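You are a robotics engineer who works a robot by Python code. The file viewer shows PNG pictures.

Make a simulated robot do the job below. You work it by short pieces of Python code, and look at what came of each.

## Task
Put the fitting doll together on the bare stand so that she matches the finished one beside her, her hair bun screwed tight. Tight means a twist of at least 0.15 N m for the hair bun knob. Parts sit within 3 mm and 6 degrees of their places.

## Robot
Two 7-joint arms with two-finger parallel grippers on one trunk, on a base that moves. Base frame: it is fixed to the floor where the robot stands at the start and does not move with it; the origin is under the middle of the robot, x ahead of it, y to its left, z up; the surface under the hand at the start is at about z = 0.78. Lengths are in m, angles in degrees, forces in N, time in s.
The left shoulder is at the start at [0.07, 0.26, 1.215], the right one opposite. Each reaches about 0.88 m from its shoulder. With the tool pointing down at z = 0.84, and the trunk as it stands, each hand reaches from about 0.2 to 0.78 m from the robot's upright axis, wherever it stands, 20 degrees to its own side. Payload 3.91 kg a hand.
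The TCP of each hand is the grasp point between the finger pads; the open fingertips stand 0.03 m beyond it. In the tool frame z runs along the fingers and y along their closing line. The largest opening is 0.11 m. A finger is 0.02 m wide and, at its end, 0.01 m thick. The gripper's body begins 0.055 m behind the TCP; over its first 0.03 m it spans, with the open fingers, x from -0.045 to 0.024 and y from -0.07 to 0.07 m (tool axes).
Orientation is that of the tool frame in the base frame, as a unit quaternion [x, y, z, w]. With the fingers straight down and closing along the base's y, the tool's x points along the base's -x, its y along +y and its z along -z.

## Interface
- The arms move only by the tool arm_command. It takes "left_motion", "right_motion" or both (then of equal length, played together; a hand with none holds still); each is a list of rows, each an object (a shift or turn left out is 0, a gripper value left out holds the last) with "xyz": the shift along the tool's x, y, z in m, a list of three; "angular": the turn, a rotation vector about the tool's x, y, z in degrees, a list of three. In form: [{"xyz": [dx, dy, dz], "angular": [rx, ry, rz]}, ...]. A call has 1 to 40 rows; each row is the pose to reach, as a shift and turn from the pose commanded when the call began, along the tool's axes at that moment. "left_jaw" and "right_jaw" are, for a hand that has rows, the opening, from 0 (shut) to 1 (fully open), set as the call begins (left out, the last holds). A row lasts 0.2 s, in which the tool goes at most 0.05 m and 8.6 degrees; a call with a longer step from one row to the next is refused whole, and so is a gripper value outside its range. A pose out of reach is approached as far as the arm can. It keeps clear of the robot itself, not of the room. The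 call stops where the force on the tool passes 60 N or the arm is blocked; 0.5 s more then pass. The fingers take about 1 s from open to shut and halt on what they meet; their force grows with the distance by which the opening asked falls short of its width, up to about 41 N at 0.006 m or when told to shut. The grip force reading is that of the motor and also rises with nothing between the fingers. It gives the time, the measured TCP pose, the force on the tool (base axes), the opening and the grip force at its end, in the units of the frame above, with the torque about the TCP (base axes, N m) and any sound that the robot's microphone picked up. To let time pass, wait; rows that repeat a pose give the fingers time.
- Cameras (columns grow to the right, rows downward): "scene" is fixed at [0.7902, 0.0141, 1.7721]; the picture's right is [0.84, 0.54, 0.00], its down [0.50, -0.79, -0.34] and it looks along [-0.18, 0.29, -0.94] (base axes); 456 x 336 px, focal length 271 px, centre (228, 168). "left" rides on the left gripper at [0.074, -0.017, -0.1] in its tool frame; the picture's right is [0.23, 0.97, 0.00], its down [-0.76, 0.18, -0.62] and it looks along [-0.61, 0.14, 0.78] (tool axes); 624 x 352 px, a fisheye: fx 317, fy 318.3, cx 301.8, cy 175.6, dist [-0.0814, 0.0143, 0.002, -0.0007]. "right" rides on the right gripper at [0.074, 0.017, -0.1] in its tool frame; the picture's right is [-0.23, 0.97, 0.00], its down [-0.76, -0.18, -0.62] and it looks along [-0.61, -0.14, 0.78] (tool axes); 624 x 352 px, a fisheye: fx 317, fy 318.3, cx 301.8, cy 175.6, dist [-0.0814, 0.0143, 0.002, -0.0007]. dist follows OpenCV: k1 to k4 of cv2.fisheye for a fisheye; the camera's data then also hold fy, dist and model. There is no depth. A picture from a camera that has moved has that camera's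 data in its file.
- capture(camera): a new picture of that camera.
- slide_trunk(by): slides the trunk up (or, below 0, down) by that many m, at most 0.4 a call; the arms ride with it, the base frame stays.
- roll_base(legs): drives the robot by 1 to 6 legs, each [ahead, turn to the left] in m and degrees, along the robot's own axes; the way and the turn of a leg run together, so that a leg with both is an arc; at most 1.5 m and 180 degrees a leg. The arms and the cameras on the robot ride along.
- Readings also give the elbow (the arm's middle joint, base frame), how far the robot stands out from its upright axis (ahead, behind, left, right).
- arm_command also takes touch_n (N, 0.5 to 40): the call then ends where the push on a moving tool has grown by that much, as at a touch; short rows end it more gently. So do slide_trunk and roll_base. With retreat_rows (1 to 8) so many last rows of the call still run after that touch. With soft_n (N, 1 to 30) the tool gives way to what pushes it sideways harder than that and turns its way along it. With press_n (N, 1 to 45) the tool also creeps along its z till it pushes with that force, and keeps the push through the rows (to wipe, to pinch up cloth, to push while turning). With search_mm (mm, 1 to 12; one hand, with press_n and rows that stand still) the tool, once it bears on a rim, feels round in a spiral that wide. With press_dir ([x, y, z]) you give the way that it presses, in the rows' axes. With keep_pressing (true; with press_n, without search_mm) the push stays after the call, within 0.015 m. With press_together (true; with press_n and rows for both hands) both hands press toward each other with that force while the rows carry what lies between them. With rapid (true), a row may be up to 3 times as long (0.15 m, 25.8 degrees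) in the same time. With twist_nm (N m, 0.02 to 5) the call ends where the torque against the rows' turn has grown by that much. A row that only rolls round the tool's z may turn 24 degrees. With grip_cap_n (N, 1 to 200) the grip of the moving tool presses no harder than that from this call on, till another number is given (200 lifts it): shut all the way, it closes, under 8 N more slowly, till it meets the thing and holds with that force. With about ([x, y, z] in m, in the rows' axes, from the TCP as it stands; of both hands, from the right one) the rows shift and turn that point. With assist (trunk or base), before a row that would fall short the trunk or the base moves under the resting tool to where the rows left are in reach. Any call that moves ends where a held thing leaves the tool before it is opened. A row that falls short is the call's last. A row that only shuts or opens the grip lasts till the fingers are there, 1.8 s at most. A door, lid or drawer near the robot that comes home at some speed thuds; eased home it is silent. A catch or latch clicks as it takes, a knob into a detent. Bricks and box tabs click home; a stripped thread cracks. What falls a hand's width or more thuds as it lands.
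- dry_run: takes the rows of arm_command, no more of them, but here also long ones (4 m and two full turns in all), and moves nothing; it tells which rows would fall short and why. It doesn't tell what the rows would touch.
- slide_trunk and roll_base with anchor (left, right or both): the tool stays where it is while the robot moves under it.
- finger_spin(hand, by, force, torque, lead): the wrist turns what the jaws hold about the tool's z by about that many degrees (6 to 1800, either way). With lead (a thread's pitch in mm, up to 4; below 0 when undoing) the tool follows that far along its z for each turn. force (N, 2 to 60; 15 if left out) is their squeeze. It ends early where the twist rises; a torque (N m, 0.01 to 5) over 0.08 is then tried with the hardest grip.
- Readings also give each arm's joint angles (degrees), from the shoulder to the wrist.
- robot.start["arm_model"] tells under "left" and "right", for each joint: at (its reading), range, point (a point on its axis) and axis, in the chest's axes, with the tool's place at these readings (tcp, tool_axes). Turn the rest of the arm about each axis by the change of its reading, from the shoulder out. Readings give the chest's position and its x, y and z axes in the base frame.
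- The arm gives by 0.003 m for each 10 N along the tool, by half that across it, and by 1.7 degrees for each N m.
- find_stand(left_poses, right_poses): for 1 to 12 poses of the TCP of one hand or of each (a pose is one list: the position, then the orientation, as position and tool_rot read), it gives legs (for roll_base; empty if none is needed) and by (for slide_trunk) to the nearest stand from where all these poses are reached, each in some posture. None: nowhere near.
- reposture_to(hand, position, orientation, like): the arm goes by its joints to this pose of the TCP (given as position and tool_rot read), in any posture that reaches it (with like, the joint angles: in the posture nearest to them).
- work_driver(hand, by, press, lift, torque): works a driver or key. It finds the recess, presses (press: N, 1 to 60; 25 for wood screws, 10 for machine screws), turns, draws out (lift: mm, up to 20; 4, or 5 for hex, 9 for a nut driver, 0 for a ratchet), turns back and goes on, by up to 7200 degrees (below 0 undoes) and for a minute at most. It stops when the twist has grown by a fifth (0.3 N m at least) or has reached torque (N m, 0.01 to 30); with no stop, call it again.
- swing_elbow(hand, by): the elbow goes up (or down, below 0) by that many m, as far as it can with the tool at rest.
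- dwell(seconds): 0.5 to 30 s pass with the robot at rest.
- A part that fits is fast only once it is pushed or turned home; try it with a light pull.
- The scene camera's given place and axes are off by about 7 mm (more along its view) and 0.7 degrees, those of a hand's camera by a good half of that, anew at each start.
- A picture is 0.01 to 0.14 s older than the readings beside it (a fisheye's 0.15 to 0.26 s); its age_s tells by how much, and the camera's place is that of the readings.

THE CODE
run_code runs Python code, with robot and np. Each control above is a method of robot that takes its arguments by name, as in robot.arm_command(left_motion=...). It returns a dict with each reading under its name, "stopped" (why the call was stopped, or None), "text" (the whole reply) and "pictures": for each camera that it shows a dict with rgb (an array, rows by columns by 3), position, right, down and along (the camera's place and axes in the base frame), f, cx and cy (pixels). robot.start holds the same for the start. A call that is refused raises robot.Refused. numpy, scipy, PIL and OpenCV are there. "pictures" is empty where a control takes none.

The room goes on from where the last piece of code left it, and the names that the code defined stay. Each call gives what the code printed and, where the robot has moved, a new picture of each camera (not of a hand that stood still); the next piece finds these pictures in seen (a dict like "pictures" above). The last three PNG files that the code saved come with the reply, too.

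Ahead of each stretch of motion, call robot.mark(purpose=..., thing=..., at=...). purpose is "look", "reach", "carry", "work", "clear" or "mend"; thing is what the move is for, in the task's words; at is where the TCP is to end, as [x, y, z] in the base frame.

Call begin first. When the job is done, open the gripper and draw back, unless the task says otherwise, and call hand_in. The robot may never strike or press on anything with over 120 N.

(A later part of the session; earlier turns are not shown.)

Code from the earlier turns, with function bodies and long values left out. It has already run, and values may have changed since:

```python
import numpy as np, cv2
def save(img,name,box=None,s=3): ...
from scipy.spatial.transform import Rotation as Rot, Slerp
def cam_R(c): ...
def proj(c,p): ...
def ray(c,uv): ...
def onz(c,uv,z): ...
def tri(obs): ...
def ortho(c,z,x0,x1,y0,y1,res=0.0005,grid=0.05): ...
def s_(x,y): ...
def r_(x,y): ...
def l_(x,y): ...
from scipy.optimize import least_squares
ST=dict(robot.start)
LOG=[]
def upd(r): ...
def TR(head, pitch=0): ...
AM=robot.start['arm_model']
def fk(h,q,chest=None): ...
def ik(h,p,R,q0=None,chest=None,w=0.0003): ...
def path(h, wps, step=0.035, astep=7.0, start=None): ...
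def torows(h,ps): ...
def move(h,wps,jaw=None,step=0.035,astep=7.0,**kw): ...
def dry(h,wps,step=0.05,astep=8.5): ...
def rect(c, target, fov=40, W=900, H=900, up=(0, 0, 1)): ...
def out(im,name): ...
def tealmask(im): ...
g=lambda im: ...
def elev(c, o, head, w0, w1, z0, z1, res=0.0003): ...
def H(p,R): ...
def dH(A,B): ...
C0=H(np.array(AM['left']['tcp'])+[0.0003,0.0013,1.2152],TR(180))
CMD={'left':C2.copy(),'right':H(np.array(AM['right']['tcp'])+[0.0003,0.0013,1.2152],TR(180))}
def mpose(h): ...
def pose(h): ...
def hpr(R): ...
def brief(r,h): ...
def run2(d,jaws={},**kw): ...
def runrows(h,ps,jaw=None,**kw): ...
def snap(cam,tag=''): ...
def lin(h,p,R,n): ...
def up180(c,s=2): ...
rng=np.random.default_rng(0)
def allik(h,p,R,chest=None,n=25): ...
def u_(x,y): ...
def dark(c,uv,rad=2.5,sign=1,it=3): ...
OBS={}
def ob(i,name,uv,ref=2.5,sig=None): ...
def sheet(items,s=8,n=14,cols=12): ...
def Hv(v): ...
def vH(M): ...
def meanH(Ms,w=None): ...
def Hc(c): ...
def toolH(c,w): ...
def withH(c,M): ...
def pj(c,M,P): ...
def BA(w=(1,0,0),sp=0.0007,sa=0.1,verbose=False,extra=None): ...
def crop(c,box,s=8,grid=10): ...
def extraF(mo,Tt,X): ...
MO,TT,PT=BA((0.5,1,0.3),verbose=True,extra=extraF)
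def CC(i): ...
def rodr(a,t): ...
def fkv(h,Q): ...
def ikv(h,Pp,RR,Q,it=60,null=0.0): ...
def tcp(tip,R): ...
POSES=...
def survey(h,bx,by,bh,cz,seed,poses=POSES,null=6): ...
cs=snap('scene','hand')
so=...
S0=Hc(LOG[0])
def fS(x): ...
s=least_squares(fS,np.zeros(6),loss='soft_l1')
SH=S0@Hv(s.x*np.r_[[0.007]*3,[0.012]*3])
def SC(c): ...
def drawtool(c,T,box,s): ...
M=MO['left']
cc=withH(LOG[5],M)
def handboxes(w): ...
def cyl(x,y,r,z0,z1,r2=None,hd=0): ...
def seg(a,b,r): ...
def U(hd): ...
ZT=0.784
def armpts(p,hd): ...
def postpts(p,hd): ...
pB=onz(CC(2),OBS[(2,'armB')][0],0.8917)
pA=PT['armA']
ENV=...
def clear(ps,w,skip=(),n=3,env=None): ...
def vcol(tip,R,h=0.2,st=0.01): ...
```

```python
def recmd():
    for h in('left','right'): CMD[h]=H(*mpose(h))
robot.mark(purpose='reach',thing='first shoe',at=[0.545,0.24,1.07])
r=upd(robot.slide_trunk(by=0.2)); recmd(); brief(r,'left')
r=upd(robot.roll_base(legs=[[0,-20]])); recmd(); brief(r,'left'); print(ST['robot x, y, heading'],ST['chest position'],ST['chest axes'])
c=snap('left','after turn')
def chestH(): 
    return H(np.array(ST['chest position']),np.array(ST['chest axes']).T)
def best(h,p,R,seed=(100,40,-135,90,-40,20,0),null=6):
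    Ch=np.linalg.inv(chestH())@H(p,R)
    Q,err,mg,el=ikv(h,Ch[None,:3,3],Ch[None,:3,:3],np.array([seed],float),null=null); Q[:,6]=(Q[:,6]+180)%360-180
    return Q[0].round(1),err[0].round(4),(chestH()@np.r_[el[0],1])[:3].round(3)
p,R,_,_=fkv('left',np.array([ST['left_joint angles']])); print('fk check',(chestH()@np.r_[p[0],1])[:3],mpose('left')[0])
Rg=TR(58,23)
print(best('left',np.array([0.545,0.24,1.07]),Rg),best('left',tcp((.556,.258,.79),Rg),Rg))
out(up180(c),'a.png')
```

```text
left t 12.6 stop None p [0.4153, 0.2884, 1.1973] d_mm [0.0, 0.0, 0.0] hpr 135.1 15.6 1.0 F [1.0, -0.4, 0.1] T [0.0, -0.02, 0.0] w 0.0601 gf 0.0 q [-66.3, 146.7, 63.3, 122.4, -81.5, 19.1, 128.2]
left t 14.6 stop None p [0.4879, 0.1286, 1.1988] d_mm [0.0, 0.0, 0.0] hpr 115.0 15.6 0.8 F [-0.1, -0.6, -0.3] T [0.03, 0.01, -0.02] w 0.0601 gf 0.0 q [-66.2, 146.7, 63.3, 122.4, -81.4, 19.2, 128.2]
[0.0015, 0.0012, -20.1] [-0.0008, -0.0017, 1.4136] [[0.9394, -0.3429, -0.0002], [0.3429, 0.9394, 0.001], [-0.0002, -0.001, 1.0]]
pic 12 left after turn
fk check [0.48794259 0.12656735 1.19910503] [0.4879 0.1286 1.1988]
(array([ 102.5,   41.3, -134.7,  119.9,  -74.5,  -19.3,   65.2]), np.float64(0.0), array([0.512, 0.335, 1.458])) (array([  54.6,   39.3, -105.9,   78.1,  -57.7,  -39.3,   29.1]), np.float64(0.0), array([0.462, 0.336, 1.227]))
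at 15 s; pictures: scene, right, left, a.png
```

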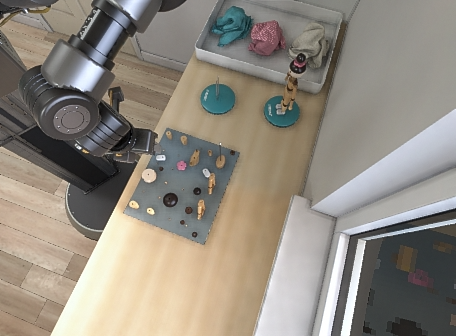

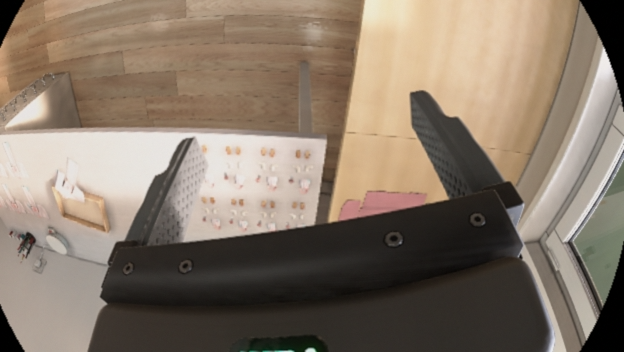

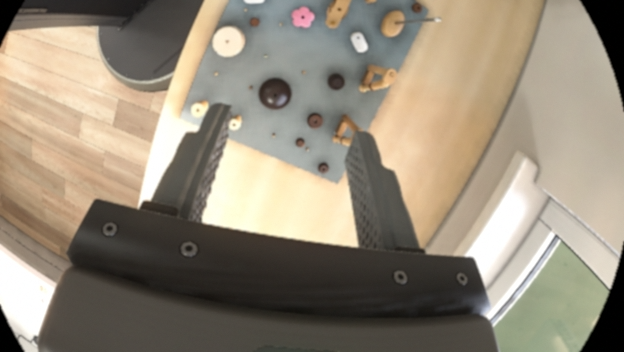

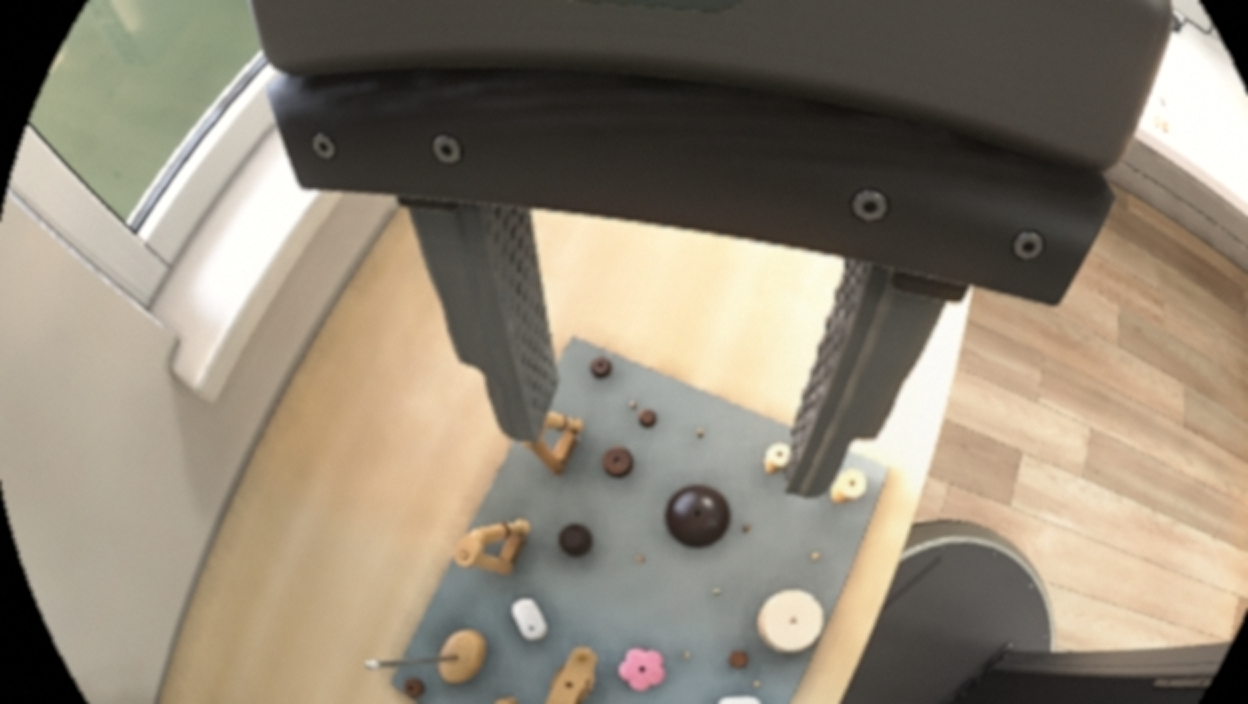

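```python
def quat(R): return Rot.from_matrix(R).as_quat().tolist()
pp=np.array([0.545,0.245,1.07])
r=upd(robot.reposture_to(hand='left',position=pp.tolist(),orientation=quat(Rg),like=[95,40,-128,118,-76,-22,58]))
CMD['left']=H(pp,Rg); brief(r,'left')
c=snap('left','over shoeB'); out(up180(c),'a.png')
dry('left',[(tcp((.556,.258,.79),Rg),Rg)])
```

```text
left t 20.8 stop None p [0.5454, 0.2449, 1.0709] d_mm [0.4, -0.1, 0.9] hpr 58.1 23.1 0.0 F [0.5, -0.8, 0.4] T [0.02, 0.0, -0.03] w 0.0601 gf 0.0 q [102.4, 42.1, -133.7, 120.3, -75.5, -19.4, 65.2]
pic 13 left over shoeB
6 every row is in reach
at 21 s; pictures: scene, left, a.png
```

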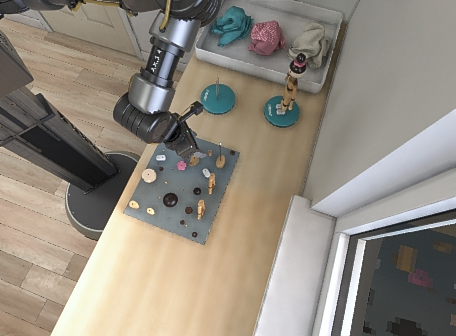

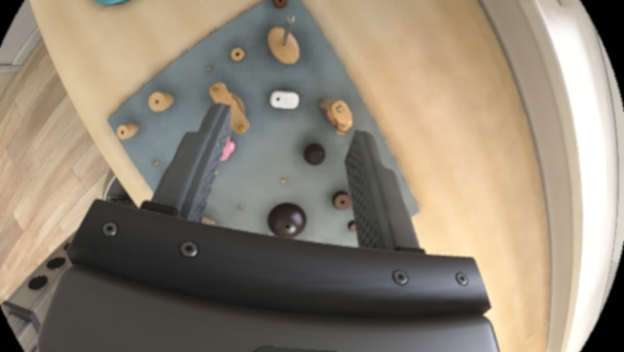

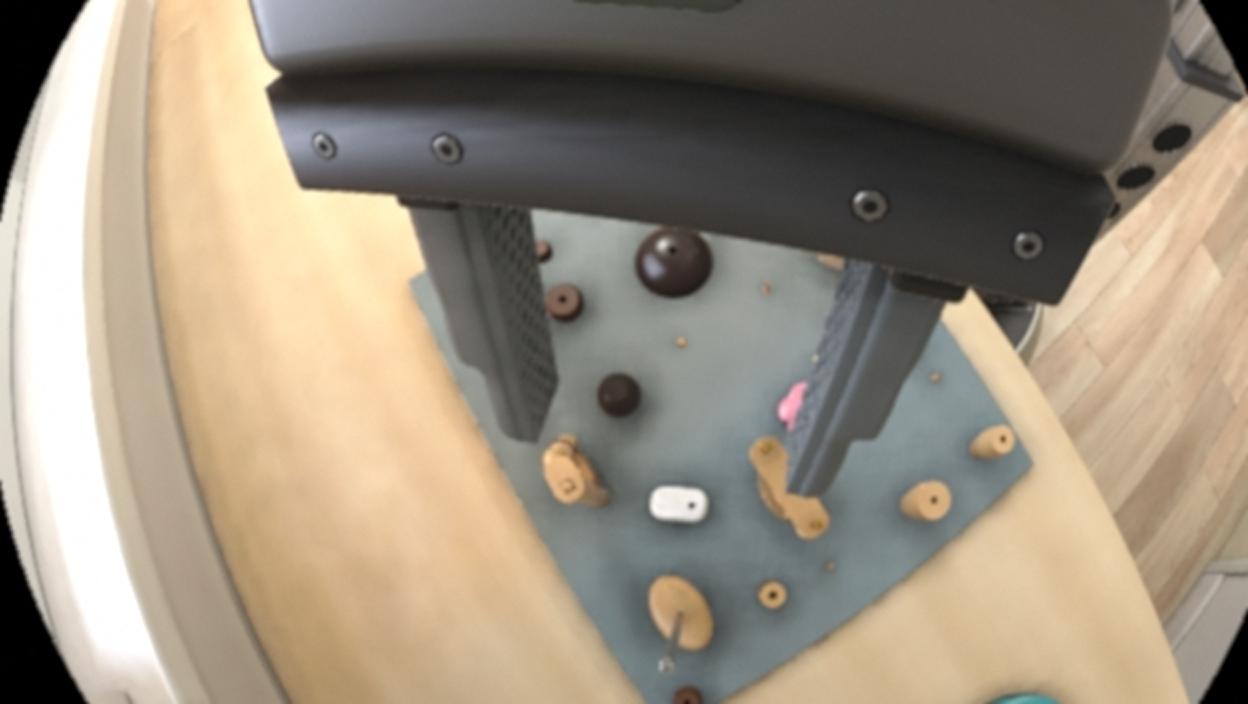

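```python
for n,xy in dict(shoeB=(531,627),flower=(642,669),chest=(569,685),head=(793,621),waist=(617,460),hair=(698,512),thighR=(852,483),shinR=(779,457),kneeR=(601,368)).items(): ob(12,n,u_(*xy),1.8)
for n,xy in dict(hiptip=(367,665),hipbase=(457,658),armB=(465,552)).items(): ob(12,n,u_(*xy),0)
for n,xy in dict(shoeB=(691,505),neck=(772,595),thighL=(934,499),shinL=(1002,439),waist=(562,299),hair=(672,249)).items(): ob(13,n,u_(*xy),2)
for n,xy in dict(hiptip=(667,666),hipbase=(680,613),armB=(567,486)).items(): ob(13,n,u_(*xy),0)
MO,TT,PT=BA((0.5,1,0.3),verbose=True,extra=extraF)
def topview(i,p,z,half=0.035,res=0.0001,grid=0.01): return ortho(CC(i),z,p[0]-half,p[0]+half,p[1]-half,p[1]+half,res,grid)
r=move('left',[(tcp((.556,.258,.875),Rg),Rg)],jaw=0.046/0.11,step=0.04)
c=snap('left','pre shoeB'); out(up180(c),'a.png')
out(topview(len(LOG)-1,(.556,.258),0.80,0.07,0.00015),'b.png')
```

```text
w (0.5, 1, 0.3) sp 0.0007 cost 51.1 n 115 mountL [  79.3  -12.4 -102.6] [-0.23 -0.05  0.19] sd [0.2 0.6 1. ]
 pic 1 dpose [ 0.5  0.1 -0.1] [0.01 0.05 0.05] rms 0.16 []
 pic 2 dpose [ 0.1  0.  -0.2] [-0.01 -0.01  0.01] rms 0.42 [('hiptip', [1.2, -0.6])]
 pic 7 dpose [ 0.1 -0.2  0.1] [-0.02 -0.01 -0.  ] rms 0.13 []
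 pic 8 dpose [ 0.   0.2 -0.1] [0.01 0.   0.01] rms 0.24 []
 pic 9 dpose [ 0.   0.1 -0.3] [-0.01 -0.01 -0.01] rms 0.16 []
 pic 12 dpose [-0.1  0.8  0.3] [-0.1  -0.   -0.01] rms 0.34 [('armB', [0.5, -1.1])]
 pic 13 dpose [-0.7  0.3  0. ] [ 0.   -0.05 -0.01] rms 0.23 []
  thighL [0.4132 0.3186 0.8296] [0.6 0.5 1.3]
  shinL [0.3498 0.3053 0.8274] [0.6 0.5 1.3]
  shoeA [0.3794 0.2187 0.7996] [0.6 0.8 1.6]
  flower [0.4584 0.2318 0.7938] [0.7 0.6 1.5]
  head [0.3866 0.1291 0.8216] [0.7 0.9 1.5]
  kneeL [0.5964 0.3836 0.8007] [1.4 0.8 1.9]
  rodP [0.4063 0.5776 0.9197] [2.2 0.9 4.2]
  rodM [0.4131 0.5542 0.9227] [2.  0.7 3.6]
  baseP [0.4031 0.5775 0.8015] [2.5 1.2 7.6]
  baseM [0.4125 0.5547 0.7968] [2.5 0.9 7.1]
  corner1 [0.6182 0.4025 0.7844] [1.5 0.9 2. ]
  neck [0.5241 0.333  0.8074] [0.7 0.6 1.6]
  chest [0.4939 0.2742 0.8276] [0.7 0.6 1.4]
  shoeB [0.5509 0.261  0.7997] [0.8 0.6 1.5]
  hipbase [0.58   0.3229 0.8164] [1.  0.8 2.1]
  waist [0.5844 0.1021 0.8001] [0.9 0.9 1.9]
  armA [0.6237 0.1386 0.892 ] [1.6 1.2 2.2]
  kneeR [0.6518 0.0413 0.796 ] [1.6 1.2 2.9]
  hair [0.502  0.0989 0.8041] [0.8 0.8 2. ]
  shinR [0.4742 0.0248 0.8264] [1.  1.2 3.7]
  armB [0.6047 0.2358 0.8919] [1.1 0.8 2.4]
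  hiptip [0.5799 0.3213 0.9734] [0.9 0.9 2.3]
left t 22.5 stop None p [0.5501, 0.2475, 0.9026] d_mm [0.3, -0.6, -0.0] hpr 58.1 23.1 0.0 F [0.7, -0.4, 0.1] T [0.01, 0.02, 0.0] w 0.046 gf 0.1 q [73.8, 40.0, -124.8, 95.1, -63.3, -32.4, 48.1]
pic 14 left pre shoeB
at 22 s; pictures: scene, left, a.png, b.png
```

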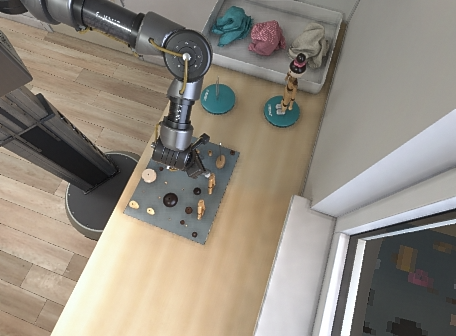

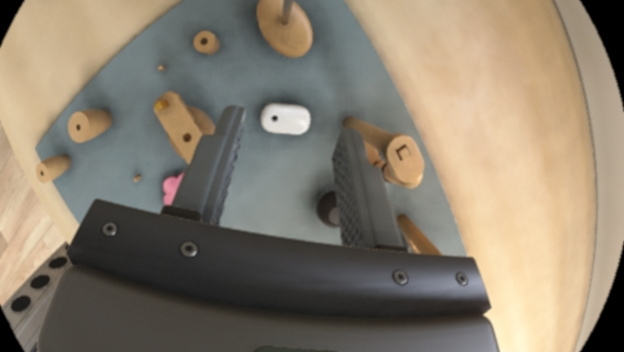

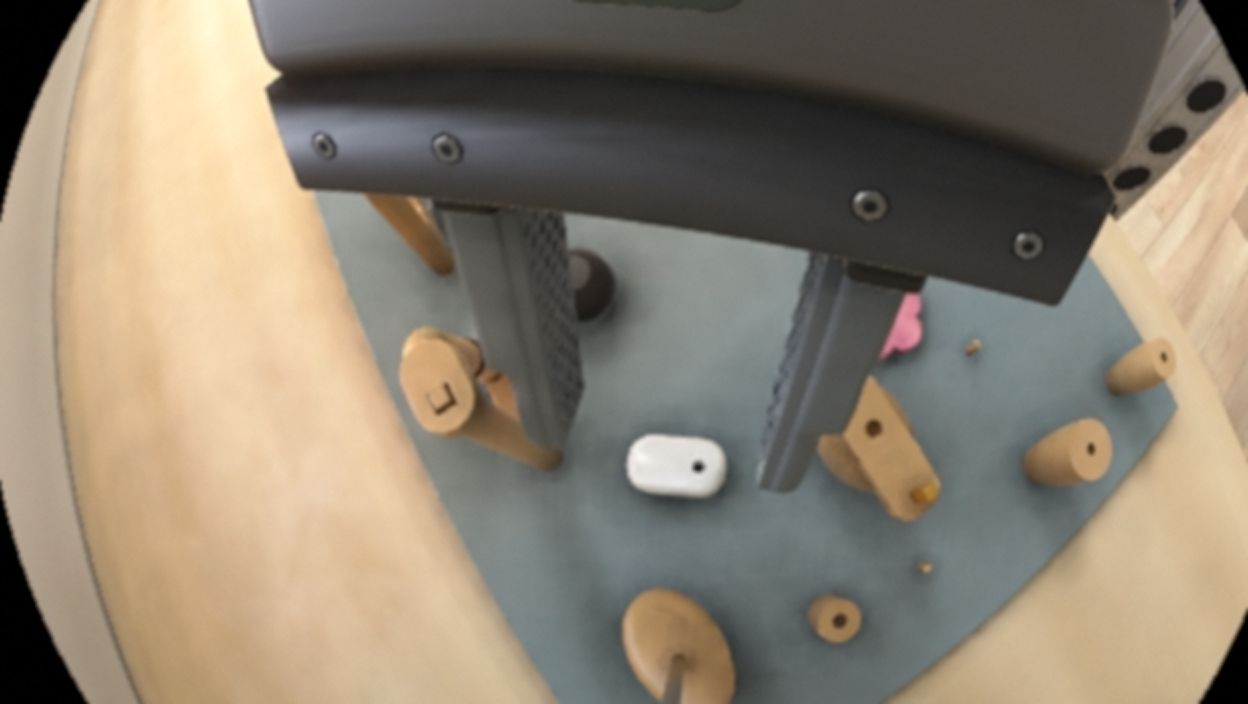

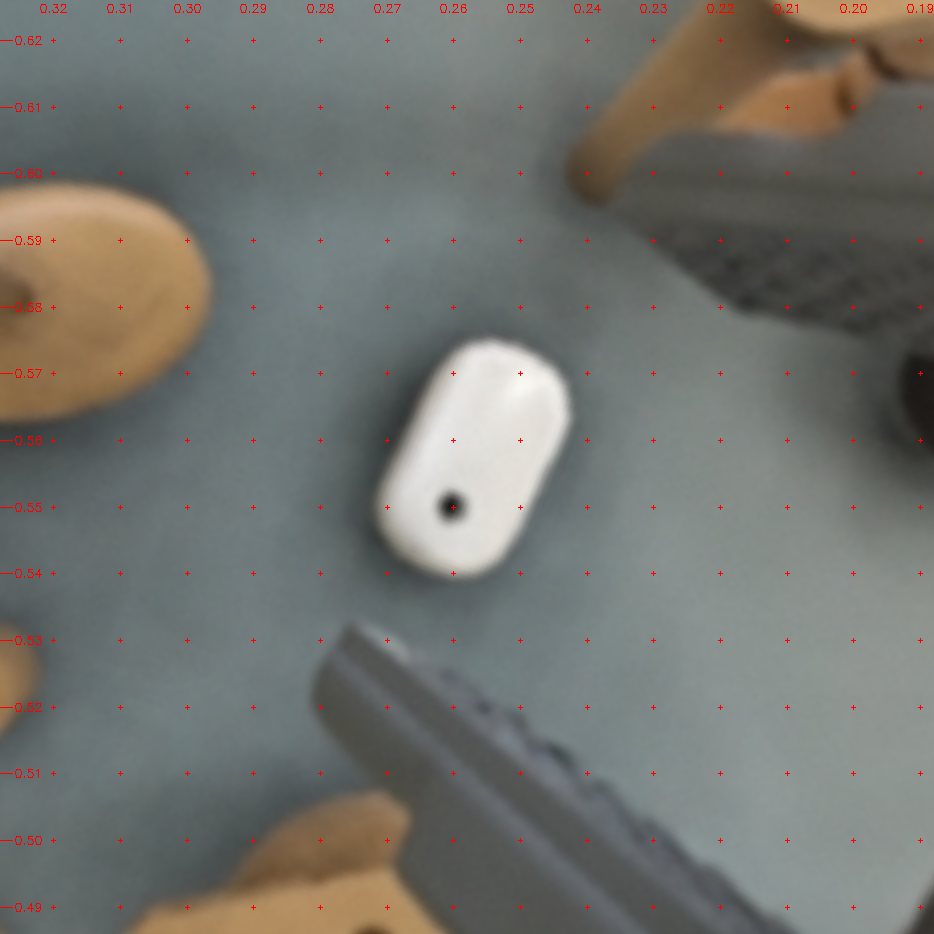

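```python
def CK(i):  # camera placed by the commanded pose: good for small relative moves
    c=LOG[i]; return withH(c,c['cmd']@MO[c['cam']])
def blob(c,p,z,maskf,half=0.03,res=0.0001):
    im=ortho(c,z,p[0]-half,p[0]+half,p[1]-half,p[1]+half,res,0)
    m=maskf(im.astype(float)).astype(np.uint8); m=cv2.morphologyEx(m,cv2.MORPH_OPEN,np.ones((9,9)))
    cs,_=cv2.findContours(m,cv2.RETR_EXTERNAL,cv2.CHAIN_APPROX_NONE); n=im.shape[0]/2
    cs=[k for k in cs if cv2.contourArea(k)>2000]
    k=max(cs,key=lambda k:cv2.pointPolygonTest(k,(n,n),True)); mm=cv2.moments(k)
    cu,cv=mm['m10']/mm['m00'],mm['m01']/mm['m00']
    xy=np.c_[p[0]+half-k[:,0,1]*res,p[1]+half-k[:,0,0]*res]; ce=np.array([p[0]+half-cv*res,p[1]+half-cu*res])
    ang=0.5*np.degrees(np.arctan2(2*mm['mu11'],mm['mu02']-mm['mu20']))
    a=(xy-ce)@U(ang)[:2]; b=(xy-ce)@U(ang+90)[:2]
    im=np.ascontiguousarray(im); cv2.drawContours(im,[k],-1,(0,255,0),1)
    return ce,ang,(np.ptp(a),np.ptp(b)),im
white=lambda im:(im.min(2)>155)&(im[...,0]-im[...,2]<30)
ce,ang,sz,im=blob(CK(14),(.557,.257),0.797,white); print(ce,ang,sz); out(im,'a.png')
hole=onz(CK(14),dark(LOG[14],(274.5,118),4),0.80); print(hole)
for n,xy in dict(shoeB=(698,466),neck=(839,620),thighL=(1091,448),shinL=(1164,357),chest=(874,428)).items(): ob(14,n,u_(*xy),4 if n in('shoeB','neck','chest') else 2.5)
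ob(14,'armB',u_(441,400),0)
MO,TT,PT=BA((0.5,1,0.3),verbose=True,extra=extraF)
pB=PT['armB']; ENV['armB']=armpts(pB,-77); ENV['postB']=postpts(pB,-77)
for hd,pt in[(58,23),(60,24),(62,23),(64,22)]: print(hd,pt,clear(vcol((ce[0],ce[1],.790),TR(hd,pt)),0.046,('shoeB',)))
```

```text
[0.55651991 0.25598168] -24.337178716697633 (np.float64(0.035244888204223945), np.float64(0.02109746063051112))
[0.54896509 0.26045817 0.8       ]
w (0.5, 1, 0.3) sp 0.0007 cost 55.4 n 127 mountL [  79.4  -12.4 -102.5] [-0.24 -0.08  0.2 ] sd [0.2 0.6 1. ]
 pic 1 dpose [ 0.5  0.  -0.2] [0.02 0.05 0.05] rms 0.16 []
 pic 2 dpose [ 0.1  0.  -0.2] [-0.01 -0.01  0.01] rms 0.41 [('hiptip', [1.1, -0.6])]
 pic 7 dpose [ 0.  -0.3 -0. ] [-0.   -0.02 -0.  ] rms 0.13 []
 pic 8 dpose [ 0.1  0.1 -0.2] [0.01 0.   0.01] rms 0.24 []
 pic 9 dpose [ 0.1 -0.  -0.4] [-0.01 -0.01 -0.01] rms 0.18 []
 pic 12 dpose [0.  0.7 0.4] [-0.09  0.01 -0.02] rms 0.33 [('armB', [0.5, -1.1])]
 pic 13 dpose [-0.9  0.2 -0.1] [ 0.01 -0.06  0.  ] rms 0.25 []
 pic 14 dpose [0.4 0.1 0.9] [-0.03  0.01  0.01] rms 0.09 []
  thighL [0.413  0.3186 0.8301] [0.5 0.4 1.2]
  shinL [0.3496 0.3053 0.8279] [0.5 0.5 1.2]
  shoeA [0.3791 0.2188 0.8001] [0.6 0.7 1.6]
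  flower [0.4581 0.2318 0.7942] [0.6 0.5 1.4]
  head [0.3863 0.1292 0.8221] [0.6 0.8 1.5]
  kneeL [0.596  0.3834 0.8011] [1.3 0.7 1.9]
  rodP [0.4063 0.5773 0.9196] [2.2 0.9 4.2]
  rodM [0.4131 0.554  0.9227] [2.  0.7 3.6]
  baseP [0.4031 0.5772 0.8015] [2.4 1.2 7.6]
  baseM [0.4124 0.5544 0.7968] [2.5 0.8 7.1]
  corner1 [0.6177 0.4022 0.7848] [1.4 0.8 2. ]
  neck [0.5237 0.3329 0.8079] [0.5 0.5 1.4]
  chest [0.4935 0.274  0.8281] [0.5 0.5 1.3]
  shoeB [0.5505 0.261  0.8   ] [0.6 0.5 1.4]
  hipbase [0.5797 0.3228 0.8167] [0.9 0.8 2.1]
  waist [0.5839 0.1022 0.8005] [0.8 0.8 1.9]
  armA [0.6232 0.1386 0.8924] [1.6 1.2 2.1]
  kneeR [0.6511 0.0414 0.7966] [1.5 1.1 2.8]
  hair [0.5016 0.099  0.8045] [0.7 0.7 1.9]
  shinR [0.4739 0.0249 0.8268] [0.9 1.1 3.6]
  armB [0.6041 0.2356 0.8928] [0.8 0.7 1.8]
  hiptip [0.5796 0.3212 0.9736] [0.8 0.9 2.2]
58 23 [('chest', 'finger', 6.3), ('armB', 'body', 6.8), ('postB', 'finger', 10.8)]
60 24 [('chest', 'finger', 6.1), ('armB', 'body', 6.4), ('postB', 'finger', 10.6)]
62 23 [('armB', 'body', 4.0), ('chest', 'finger', 6.9), ('postB', 'body', 9.5)]
64 22 [('armB', 'body', 1.7), ('postB', 'body', 6.2), ('chest', 'finger', 7.8)]
at 22 s; pictures: a.png
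```

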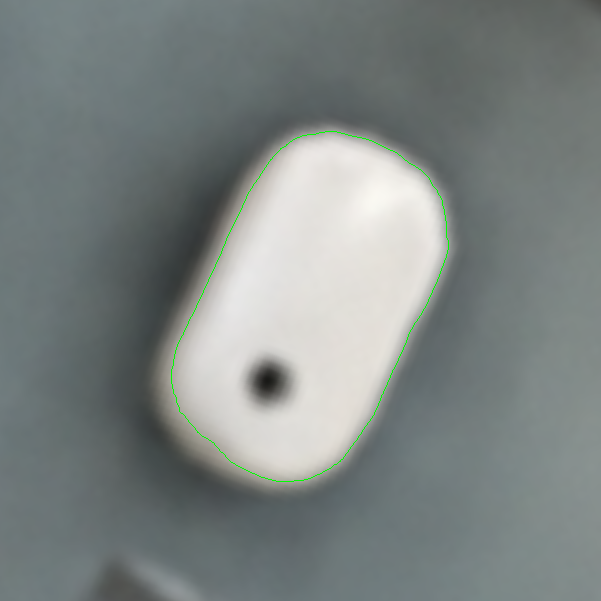

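```python
Rg=TR(60,24); tip=np.array([0.5563,0.2562,0.791])+0.002*U(60); pg=tcp(tip,Rg)
robot.mark(purpose='reach',thing='first shoe',at=pg.tolist())
r=move('left',[(pg+[0,0,0.04],Rg)],step=0.025)
r=move('left',[(pg,Rg)],step=0.005,touch_n=4)
c=snap('left','at shoeB')
if not r['stopped']:
    r=runrows('left',[pose('left')]*2,jaw=0,grip_cap_n=30)
    c=snap('left','grip shoeB')
out(np.hstack([crop(LOG[-2],(220,60,380,200),5),crop(LOG[-1],(220,60,380,200),5)]),'a.png')
```

```text
left t 23.4 stop None p [0.5514, 0.2463, 0.8566] d_mm [0.2, -1.1, -1.8] hpr 59.9 24.1 -0.2 F [0.9, -0.9, -0.6] T [-0.02, 0.01, 0.01] w 0.046 gf 0.1 q [68.0, 36.2, -124.6, 86.2, -59.1, -32.5, 46.2]
left t 25.3 stop None p [0.5524, 0.2442, 0.8194] d_mm [1.2, -3.2, 1.0] hpr 59.9 24.1 -0.1 F [0.7, 0.7, 2.0] T [0.01, -0.04, -0.02] w 0.046 gf 0.0 q [63.5, 33.6, -124.7, 78.5, -54.0, -31.6, 42.1]
pic 15 left at shoeB
left t 26.5 stop None p [0.5502, 0.2449, 0.8198] d_mm [-1.0, -2.5, 1.4] hpr 60.0 24.1 0.0 F [-0.1, -1.3, 3.2] T [0.0, -0.01, -0.04] w 0.0351 gf 26.3 q [63.4, 33.6, -124.7, 78.6, -53.9, -32.0, 42.2]
pic 16 left grip shoeB
at 27 s; pictures: scene, left, a.png
```

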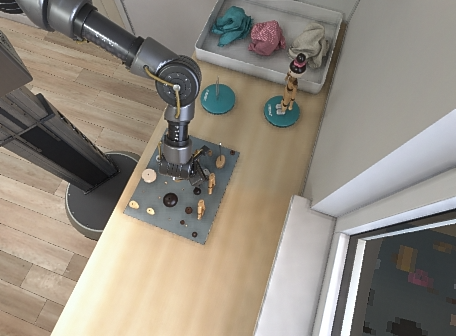

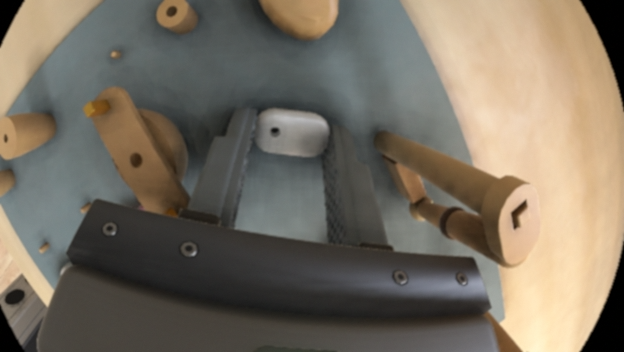

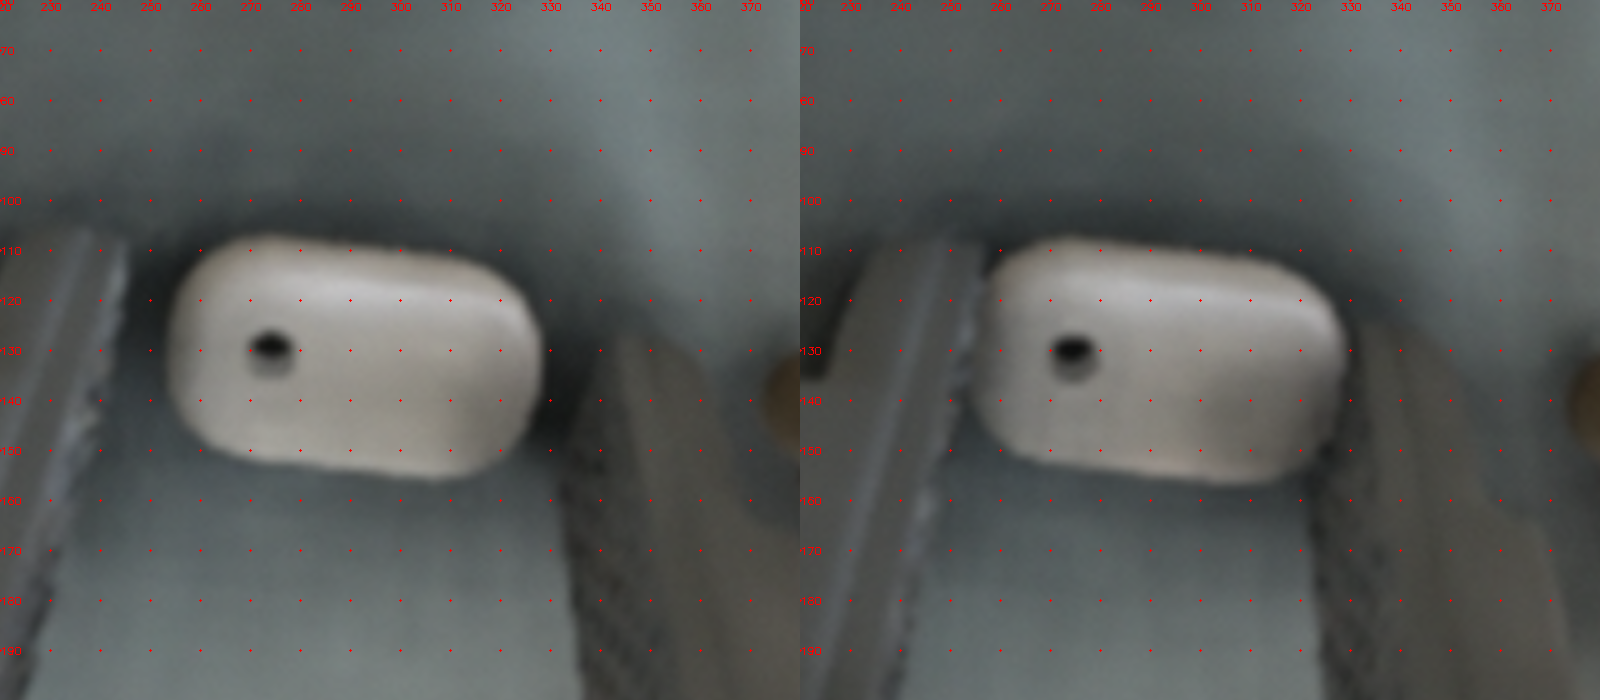

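```python
ob(15,'shoeB',(274.2,131.2),0,0.4); ob(15,'neck',(171.5,11),5); ob(15,'chest',(137,160),7)
MO,TT,PT=BA((0.5,1,0.3),extra=extraF)
print('pic15 real-cmd',np.round((TT[15][:3,3]-LOG[15]['cmd'][:3,3])*1000,1),'real-read',np.round((TT[15][:3,3]-LOG[15]['tp'])*1000,1),PT['shoeB'])
print('pic14 real-cmd',np.round((TT[14][:3,3]-LOG[14]['cmd'][:3,3])*1000,1))
# hole (top) in the tool frame
hw=onz(withH(LOG[16],TT[15]@MO['left']),(274.5,131.8),PT['shoeB'][2]); hT=TT[15][:3,:3].T@(hw-TT[15][:3,3]); print('hole in tool',hT)
del ENV['shoeB']
RP=np.array([0.4055,0.5774,0.921]); RM=np.array([0.4128,0.5542,0.921])
Rp=TR(-77.5,24)
pt=RP+[0,0,0.016]-Rp@hT   # TCP with the sole at the rod's tip
p0,R0=pose('left')
wps=[(p0+[0,0,0.02],R0,0.01),(p0+[0,0,0.11],R0,0.035),(np.array([0.50,0.31,1.0]),TR(30,24)),(np.array([0.44,0.44,1.005]),TR(-30,24)),(pt+0.043*U(-77.5)+[0,0,0.02],Rp)]
ps=path('left',wps,0.04,8.0); print(len(ps),clear(ps[1:],0.035),pt)
print(robot.dry_run(left_motion=torows('left',ps))['text'])
```

```text
w (0.5, 1, 0.3) sp 0.0007 cost 64.3 n 133 mountL [  79.5  -12.4 -102.6] [-0.25 -0.06  0.21] sd [0.2 0.6 1. ]
pic15 real-cmd [ 0.3 -1.5  2.4] real-read [-0.9  1.7  1.4] [0.55091812 0.26071777 0.7991861 ]
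pic14 real-cmd [ 2.   0.2 -1.2]
hole in tool [ 0.0023176  -0.00774694  0.02477153]
23 [('armB', 'body', 8.5), ('chest', 'finger', 14.9), ('postB', 'finger', 15.2)] [0.3952977  0.58762696 0.95868726]
every row is in reach
at 27 s; pictures: scene
```

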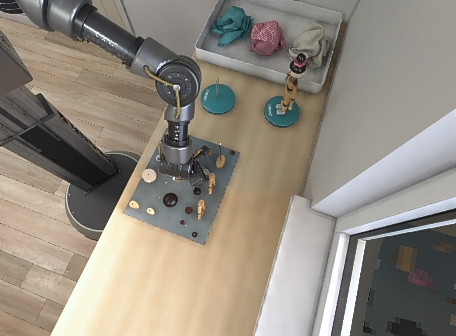

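```python
robot.mark(purpose='carry',thing='first shoe',at=(pt-[0,0,0.129]).tolist())
r=runrows('left',ps)
c=snap('left','near rods'); out(crop(c,(200,60,400,250),6),'a.png')
i=len(LOG)-1
print(proj(CC(i),[RP,RM,RP-[0,0,.129],RM-[0,0,.129]]))
```

```text
left t 31.5 stop None p [0.405, 0.5465, 0.9793] d_mm [0.4, 0.9, 0.6] hpr -77.4 24.2 -0.1 F [-0.3, -0.2, -0.2] T [-0.01, 0.01, -0.02] w 0.0351 gf 27.4 q [62.1, 101.2, -119.2, 90.1, -23.0, 27.1, -154.3]
pic 17 left near rods
[[262.28048622 193.84460577]
 [265.85317291 154.84862078]
 [266.15549659 152.98938426]
 [268.60045995 129.04976057]]
at 32 s; pictures: scene, left, a.png
```

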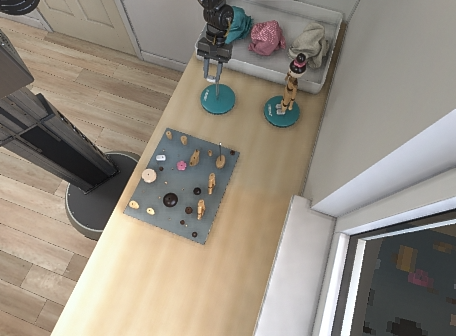

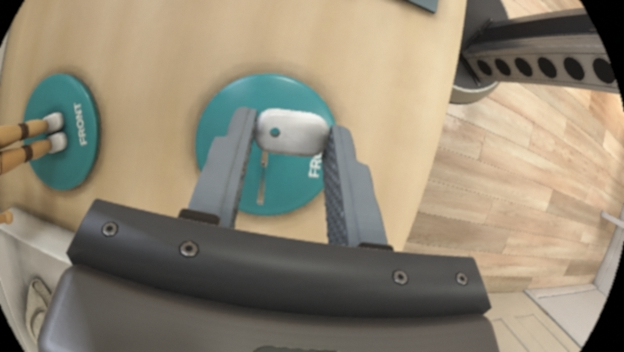

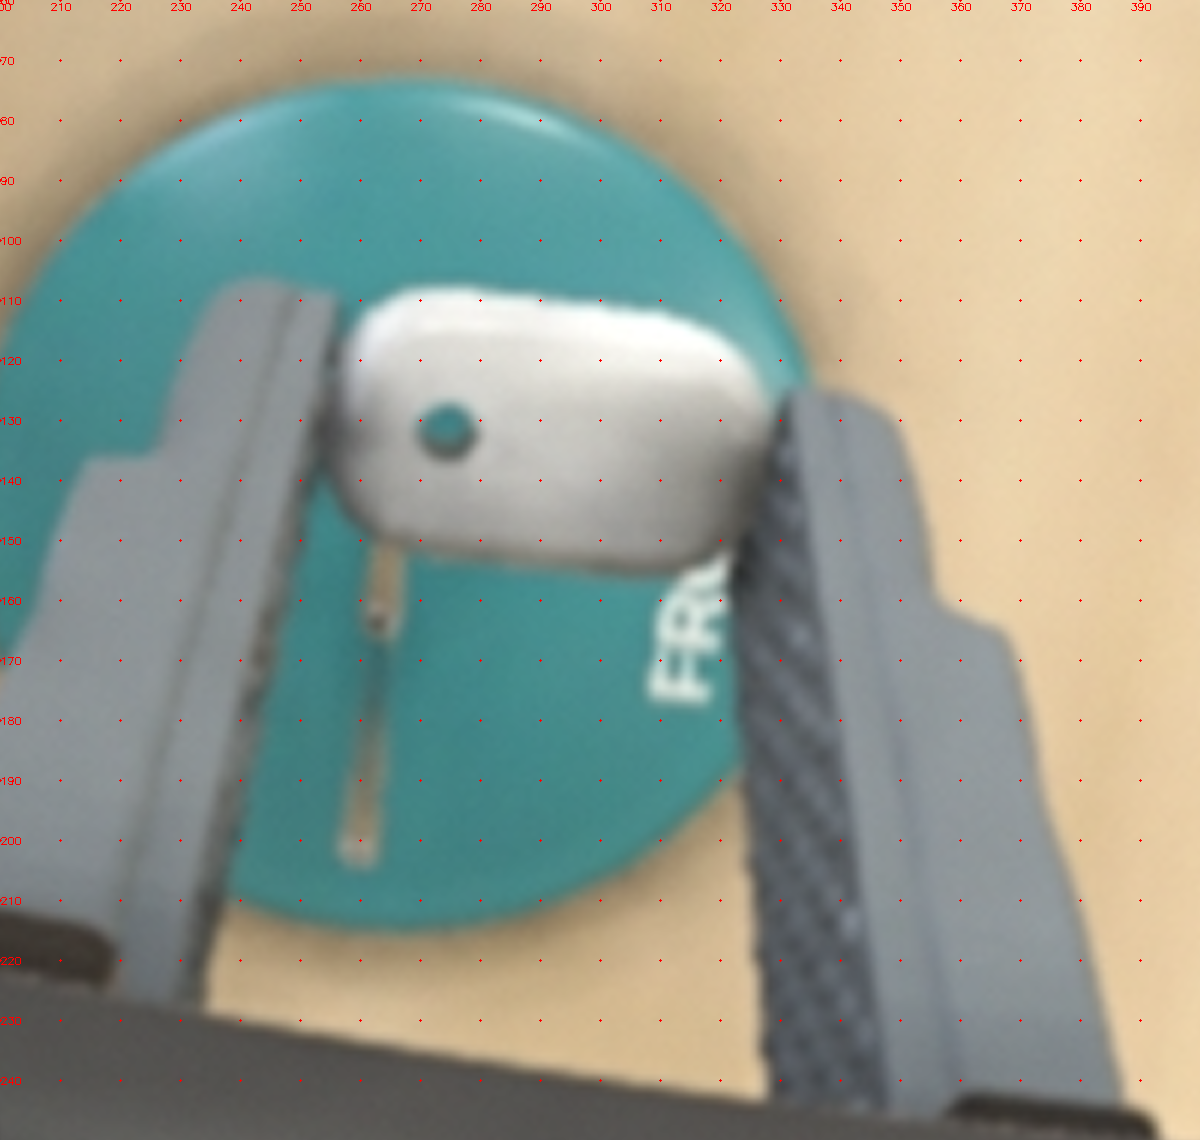

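```python
ob(17,'rodP',(259.7,201.2),0,0.5); ob(17,'rodM',(263.4,163.3),0,0.5)
def edgefit(c,p,z,r0,chan=lambda im:im[...,0]-im[...,1],dr=0.006,ok=None,n=180):
    # radial edge points of a round rim near radius r0; returns pixel places
    pts=[]; rs=np.arange(r0-dr,r0+dr,0.0001); im=c['rgb'].astype(np.float32); F=chan(im)
    for a in np.linspace(0,360,n,endpoint=False):
        Pp=np.r_[p[:2],z]+rs[:,None]*U(a); uv=proj(c,Pp).astype(np.float32)
        if uv.min()<2 or uv[:,0].max()>621 or uv[:,1].max()>349: continue
        v=cv2.remap(F,uv[:,0:1],uv[:,1:2],cv2.INTER_CUBIC)[:,0]
        if ok and not ok(v): continue
        mid=(v[:10].mean()+v[-10:].mean())/2; k=np.where((v[:-1]-mid)*(v[1:]-mid)<=0)[0]
        if len(k): pts.append(uv[k[0]])
    return np.array(pts)
def circfit(c,uvs,z):
    Q=np.array([onz(c,uv,z)[:2] for uv in uvs]); s=least_squares(lambda x:(np.linalg.norm(Q-x[:2],axis=1)-x[2])*1000,np.r_[Q.mean(0),0.07],loss='cauchy',f_scale=0.3)
    return s.x,np.median(np.abs(s.fun)),len(Q)
for i in (1,7,17):
    e=edgefit(CC(i),(0.409,0.566),0.792,0.074,ok=lambda v:v[:10].mean()<-25 and v[-10:].mean()>8,dr=0.011)
    x,res,n=circfit(CC(i),e,0.792); print(i,x.round(4),res,n)
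    ob(i,'standC',proj(CC(i),[x[0],x[1],0.792])[0],0,0.5)
MO,TT,PT=BA((0.5,1,0.3),verbose=True,extra=extraF); print(extraF.a,np.round(extraF(MO,TT,PT),1))
```

```text
1 [0.4091 0.5657 0.0744] 0.11766125940569638 174
7 [0.4093 0.5661 0.0741] 0.11010798838684277 131
17 [0.4085 0.5713 0.0736] 0.09716690734887234 121
w (0.5, 1, 0.3) sp 0.0007 cost 84.6 n 140 mountL [  79.4  -12.5 -102.1] [-0.2  -0.03  0.24] sd [0.2 0.6 1.1]
 pic 1 dpose [ 0.6  1.  -0.6] [-0.02  0.04  0.06] rms 0.20 []
 pic 2 dpose [ 0.1  0.  -0.2] [-0.01 -0.01  0.01] rms 0.43 [('hiptip', [1.2, -0.7])]
 pic 7 dpose [0.3 0.5 0. ] [-0.04  0.01  0.01] rms 0.14 []
 pic 8 dpose [ 0.   0.3 -0.1] [-0.    0.01  0.01] rms 0.24 []
 pic 9 dpose [-0.   0.  -0.1] [-0.01 -0.01 -0.  ] rms 0.16 []
 pic 12 dpose [-0.4  0.6  0.2] [-0.08 -0.06 -0.01] rms 0.32 [('armB', [0.5, -1.0])]
 pic 13 dpose [-0.9  0.3 -0.1] [ 0.01 -0.06  0.  ] rms 0.25 []
 pic 14 dpose [0.3 0.5 1.6] [-0.04 -0.    0.01] rms 0.16 []
 pic 15 dpose [ 0.5 -0.9 -0.9] [ 0.03  0.02 -0.02] rms 0.12 []
 pic 17 dpose [2.6 0.6 1.5] [-0.01  0.05 -0.01] rms 0.15 []
  thighL [0.4131 0.319  0.828 ] [0.4 0.4 1.3]
  shinL [0.3495 0.3057 0.8258] [0.5 0.5 1.3]
  shoeA [0.3791 0.2188 0.7978] [0.5 0.7 1.6]
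  flower [0.4584 0.2319 0.7919] [0.5 0.5 1.4]
  head [0.3863 0.1288 0.8198] [0.6 0.8 1.5]
  kneeL [0.597  0.3841 0.7989] [1.3 0.7 1.9]
  rodP [0.4053 0.5785 0.9209] [0.7 0.7 1.9]
  rodM [0.4124 0.5552 0.9232] [0.8 0.6 1.8]
  baseP [0.4026 0.5785 0.8019] [2.3 1.1 7.3]
  baseM [0.4119 0.5558 0.797 ] [2.3 0.8 6.8]
  corner1 [0.6188 0.403  0.7825] [1.4 0.8 2. ]
  neck [0.5244 0.3334 0.8054] [0.5 0.5 1.4]
  chest [0.4941 0.2743 0.8258] [0.4 0.4 1.3]
  shoeB [0.5512 0.2611 0.7978] [0.5 0.5 1.4]
  hipbase [0.5805 0.3232 0.8145] [0.9 0.8 2.1]
  waist [0.5847 0.1017 0.7982] [0.8 0.7 1.9]
  armA [0.6241 0.1383 0.8904] [1.6 1.1 2.2]
  kneeR [0.6523 0.0407 0.7939] [1.5 1.1 2.9]
  hair [0.502  0.0985 0.8023] [0.6 0.7 2. ]
  shinR [0.4742 0.0242 0.8244] [0.9 1.1 3.7]
  armB [0.6049 0.2356 0.8912] [0.7 0.7 1.9]
  hiptip [0.5802 0.3215 0.9721] [0.8 0.9 2.3]
  standC [0.4086 0.567  0.793 ] [0.9 0.7 3.1]
[0.16595271 1.30123643 1.47812061] [-0.9  0.3 -0.7  0.1 -0.3  0.4  0.4  0.2  0.7  0.3 -0.6 -0.6 -1.5 -0.
  0.2  1.3  1.5 -0.4 -0.3  0.7  0.4]
at 32 s; pictures: none, as the robot has not moved
```

```python
c=CK(17)
P_=onz(c,(259.7,201.2),0.920); M_=onz(c,(263.4,163.3),0.920); print(P_,M_,np.linalg.norm(P_-M_),np.degrees(np.arctan2(*(P_-M_)[[1,0]])))
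def intool(uv,R,zrel,hand='left'):
    # point seen at uv that lies zrel (world z) from the TCP when the tool is turned by R
    c=withH(LOG[1] if hand=='left' else LOG[2],H(np.zeros(3),R)@MO[hand]); return R.T@onz(c,uv,zrel)
hT=intool((274.5,132.0),Rp,-0.0217); print(hT,Rp@hT)
cT=withH(LOG[17],H(np.zeros(3),Rp)@MO['left'])
ce,ang,sz,im=blob(cT,(Rp@hT)[:2]+0.008*U(197)[:2],-0.026,lambda im:(np.abs(im[...,0]-im[...,1])<14)&(im[...,0]-im[...,2]>-2)&(im.min(2)>90)); print(ce,ang,sz); out(im,'b.png')
pt=P_+[0,0,0.016+0.005]-Rp@hT
r=move('left',[(pt+[0,0,0.008]+0.015*U(-77.5),Rp),(pt,Rp)],step=0.015)
c=snap('left','over rod P'); out(crop(c,(220,60,350,180),9),'a.png')
i=len(LOG)-1; print(proj(CK(i),[P_,M_]))
```

```text
[0.40439188 0.5821538  0.92      ] [0.41134988 0.55918694 0.92      ] 0.023997719258968195 106.85461470534355
[ 0.00259179 -0.00770458  0.02490755] [ 0.01022713 -0.01053469 -0.0217    ]
[ 0.00205044 -0.01240029] 23.41507251956085 (np.float64(0.03540799871331461), np.float64(0.02700193330506836))
left t 33.0 stop None p [0.394, 0.5945, 0.9638] d_mm [-0.2, 1.8, 1.1] hpr -77.5 24.0 0.0 F [0.4, -0.1, 0.5] T [-0.02, 0.02, -0.01] w 0.0351 gf 27.1 q [58.8, 97.2, -127.1, 78.8, -11.5, 35.9, -153.0]
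pic 18 left over rod P
[[274.20595634 126.94988534]
 [279.77196651  82.51998576]]
at 33 s; pictures: scene, left, b.png, a.png
```

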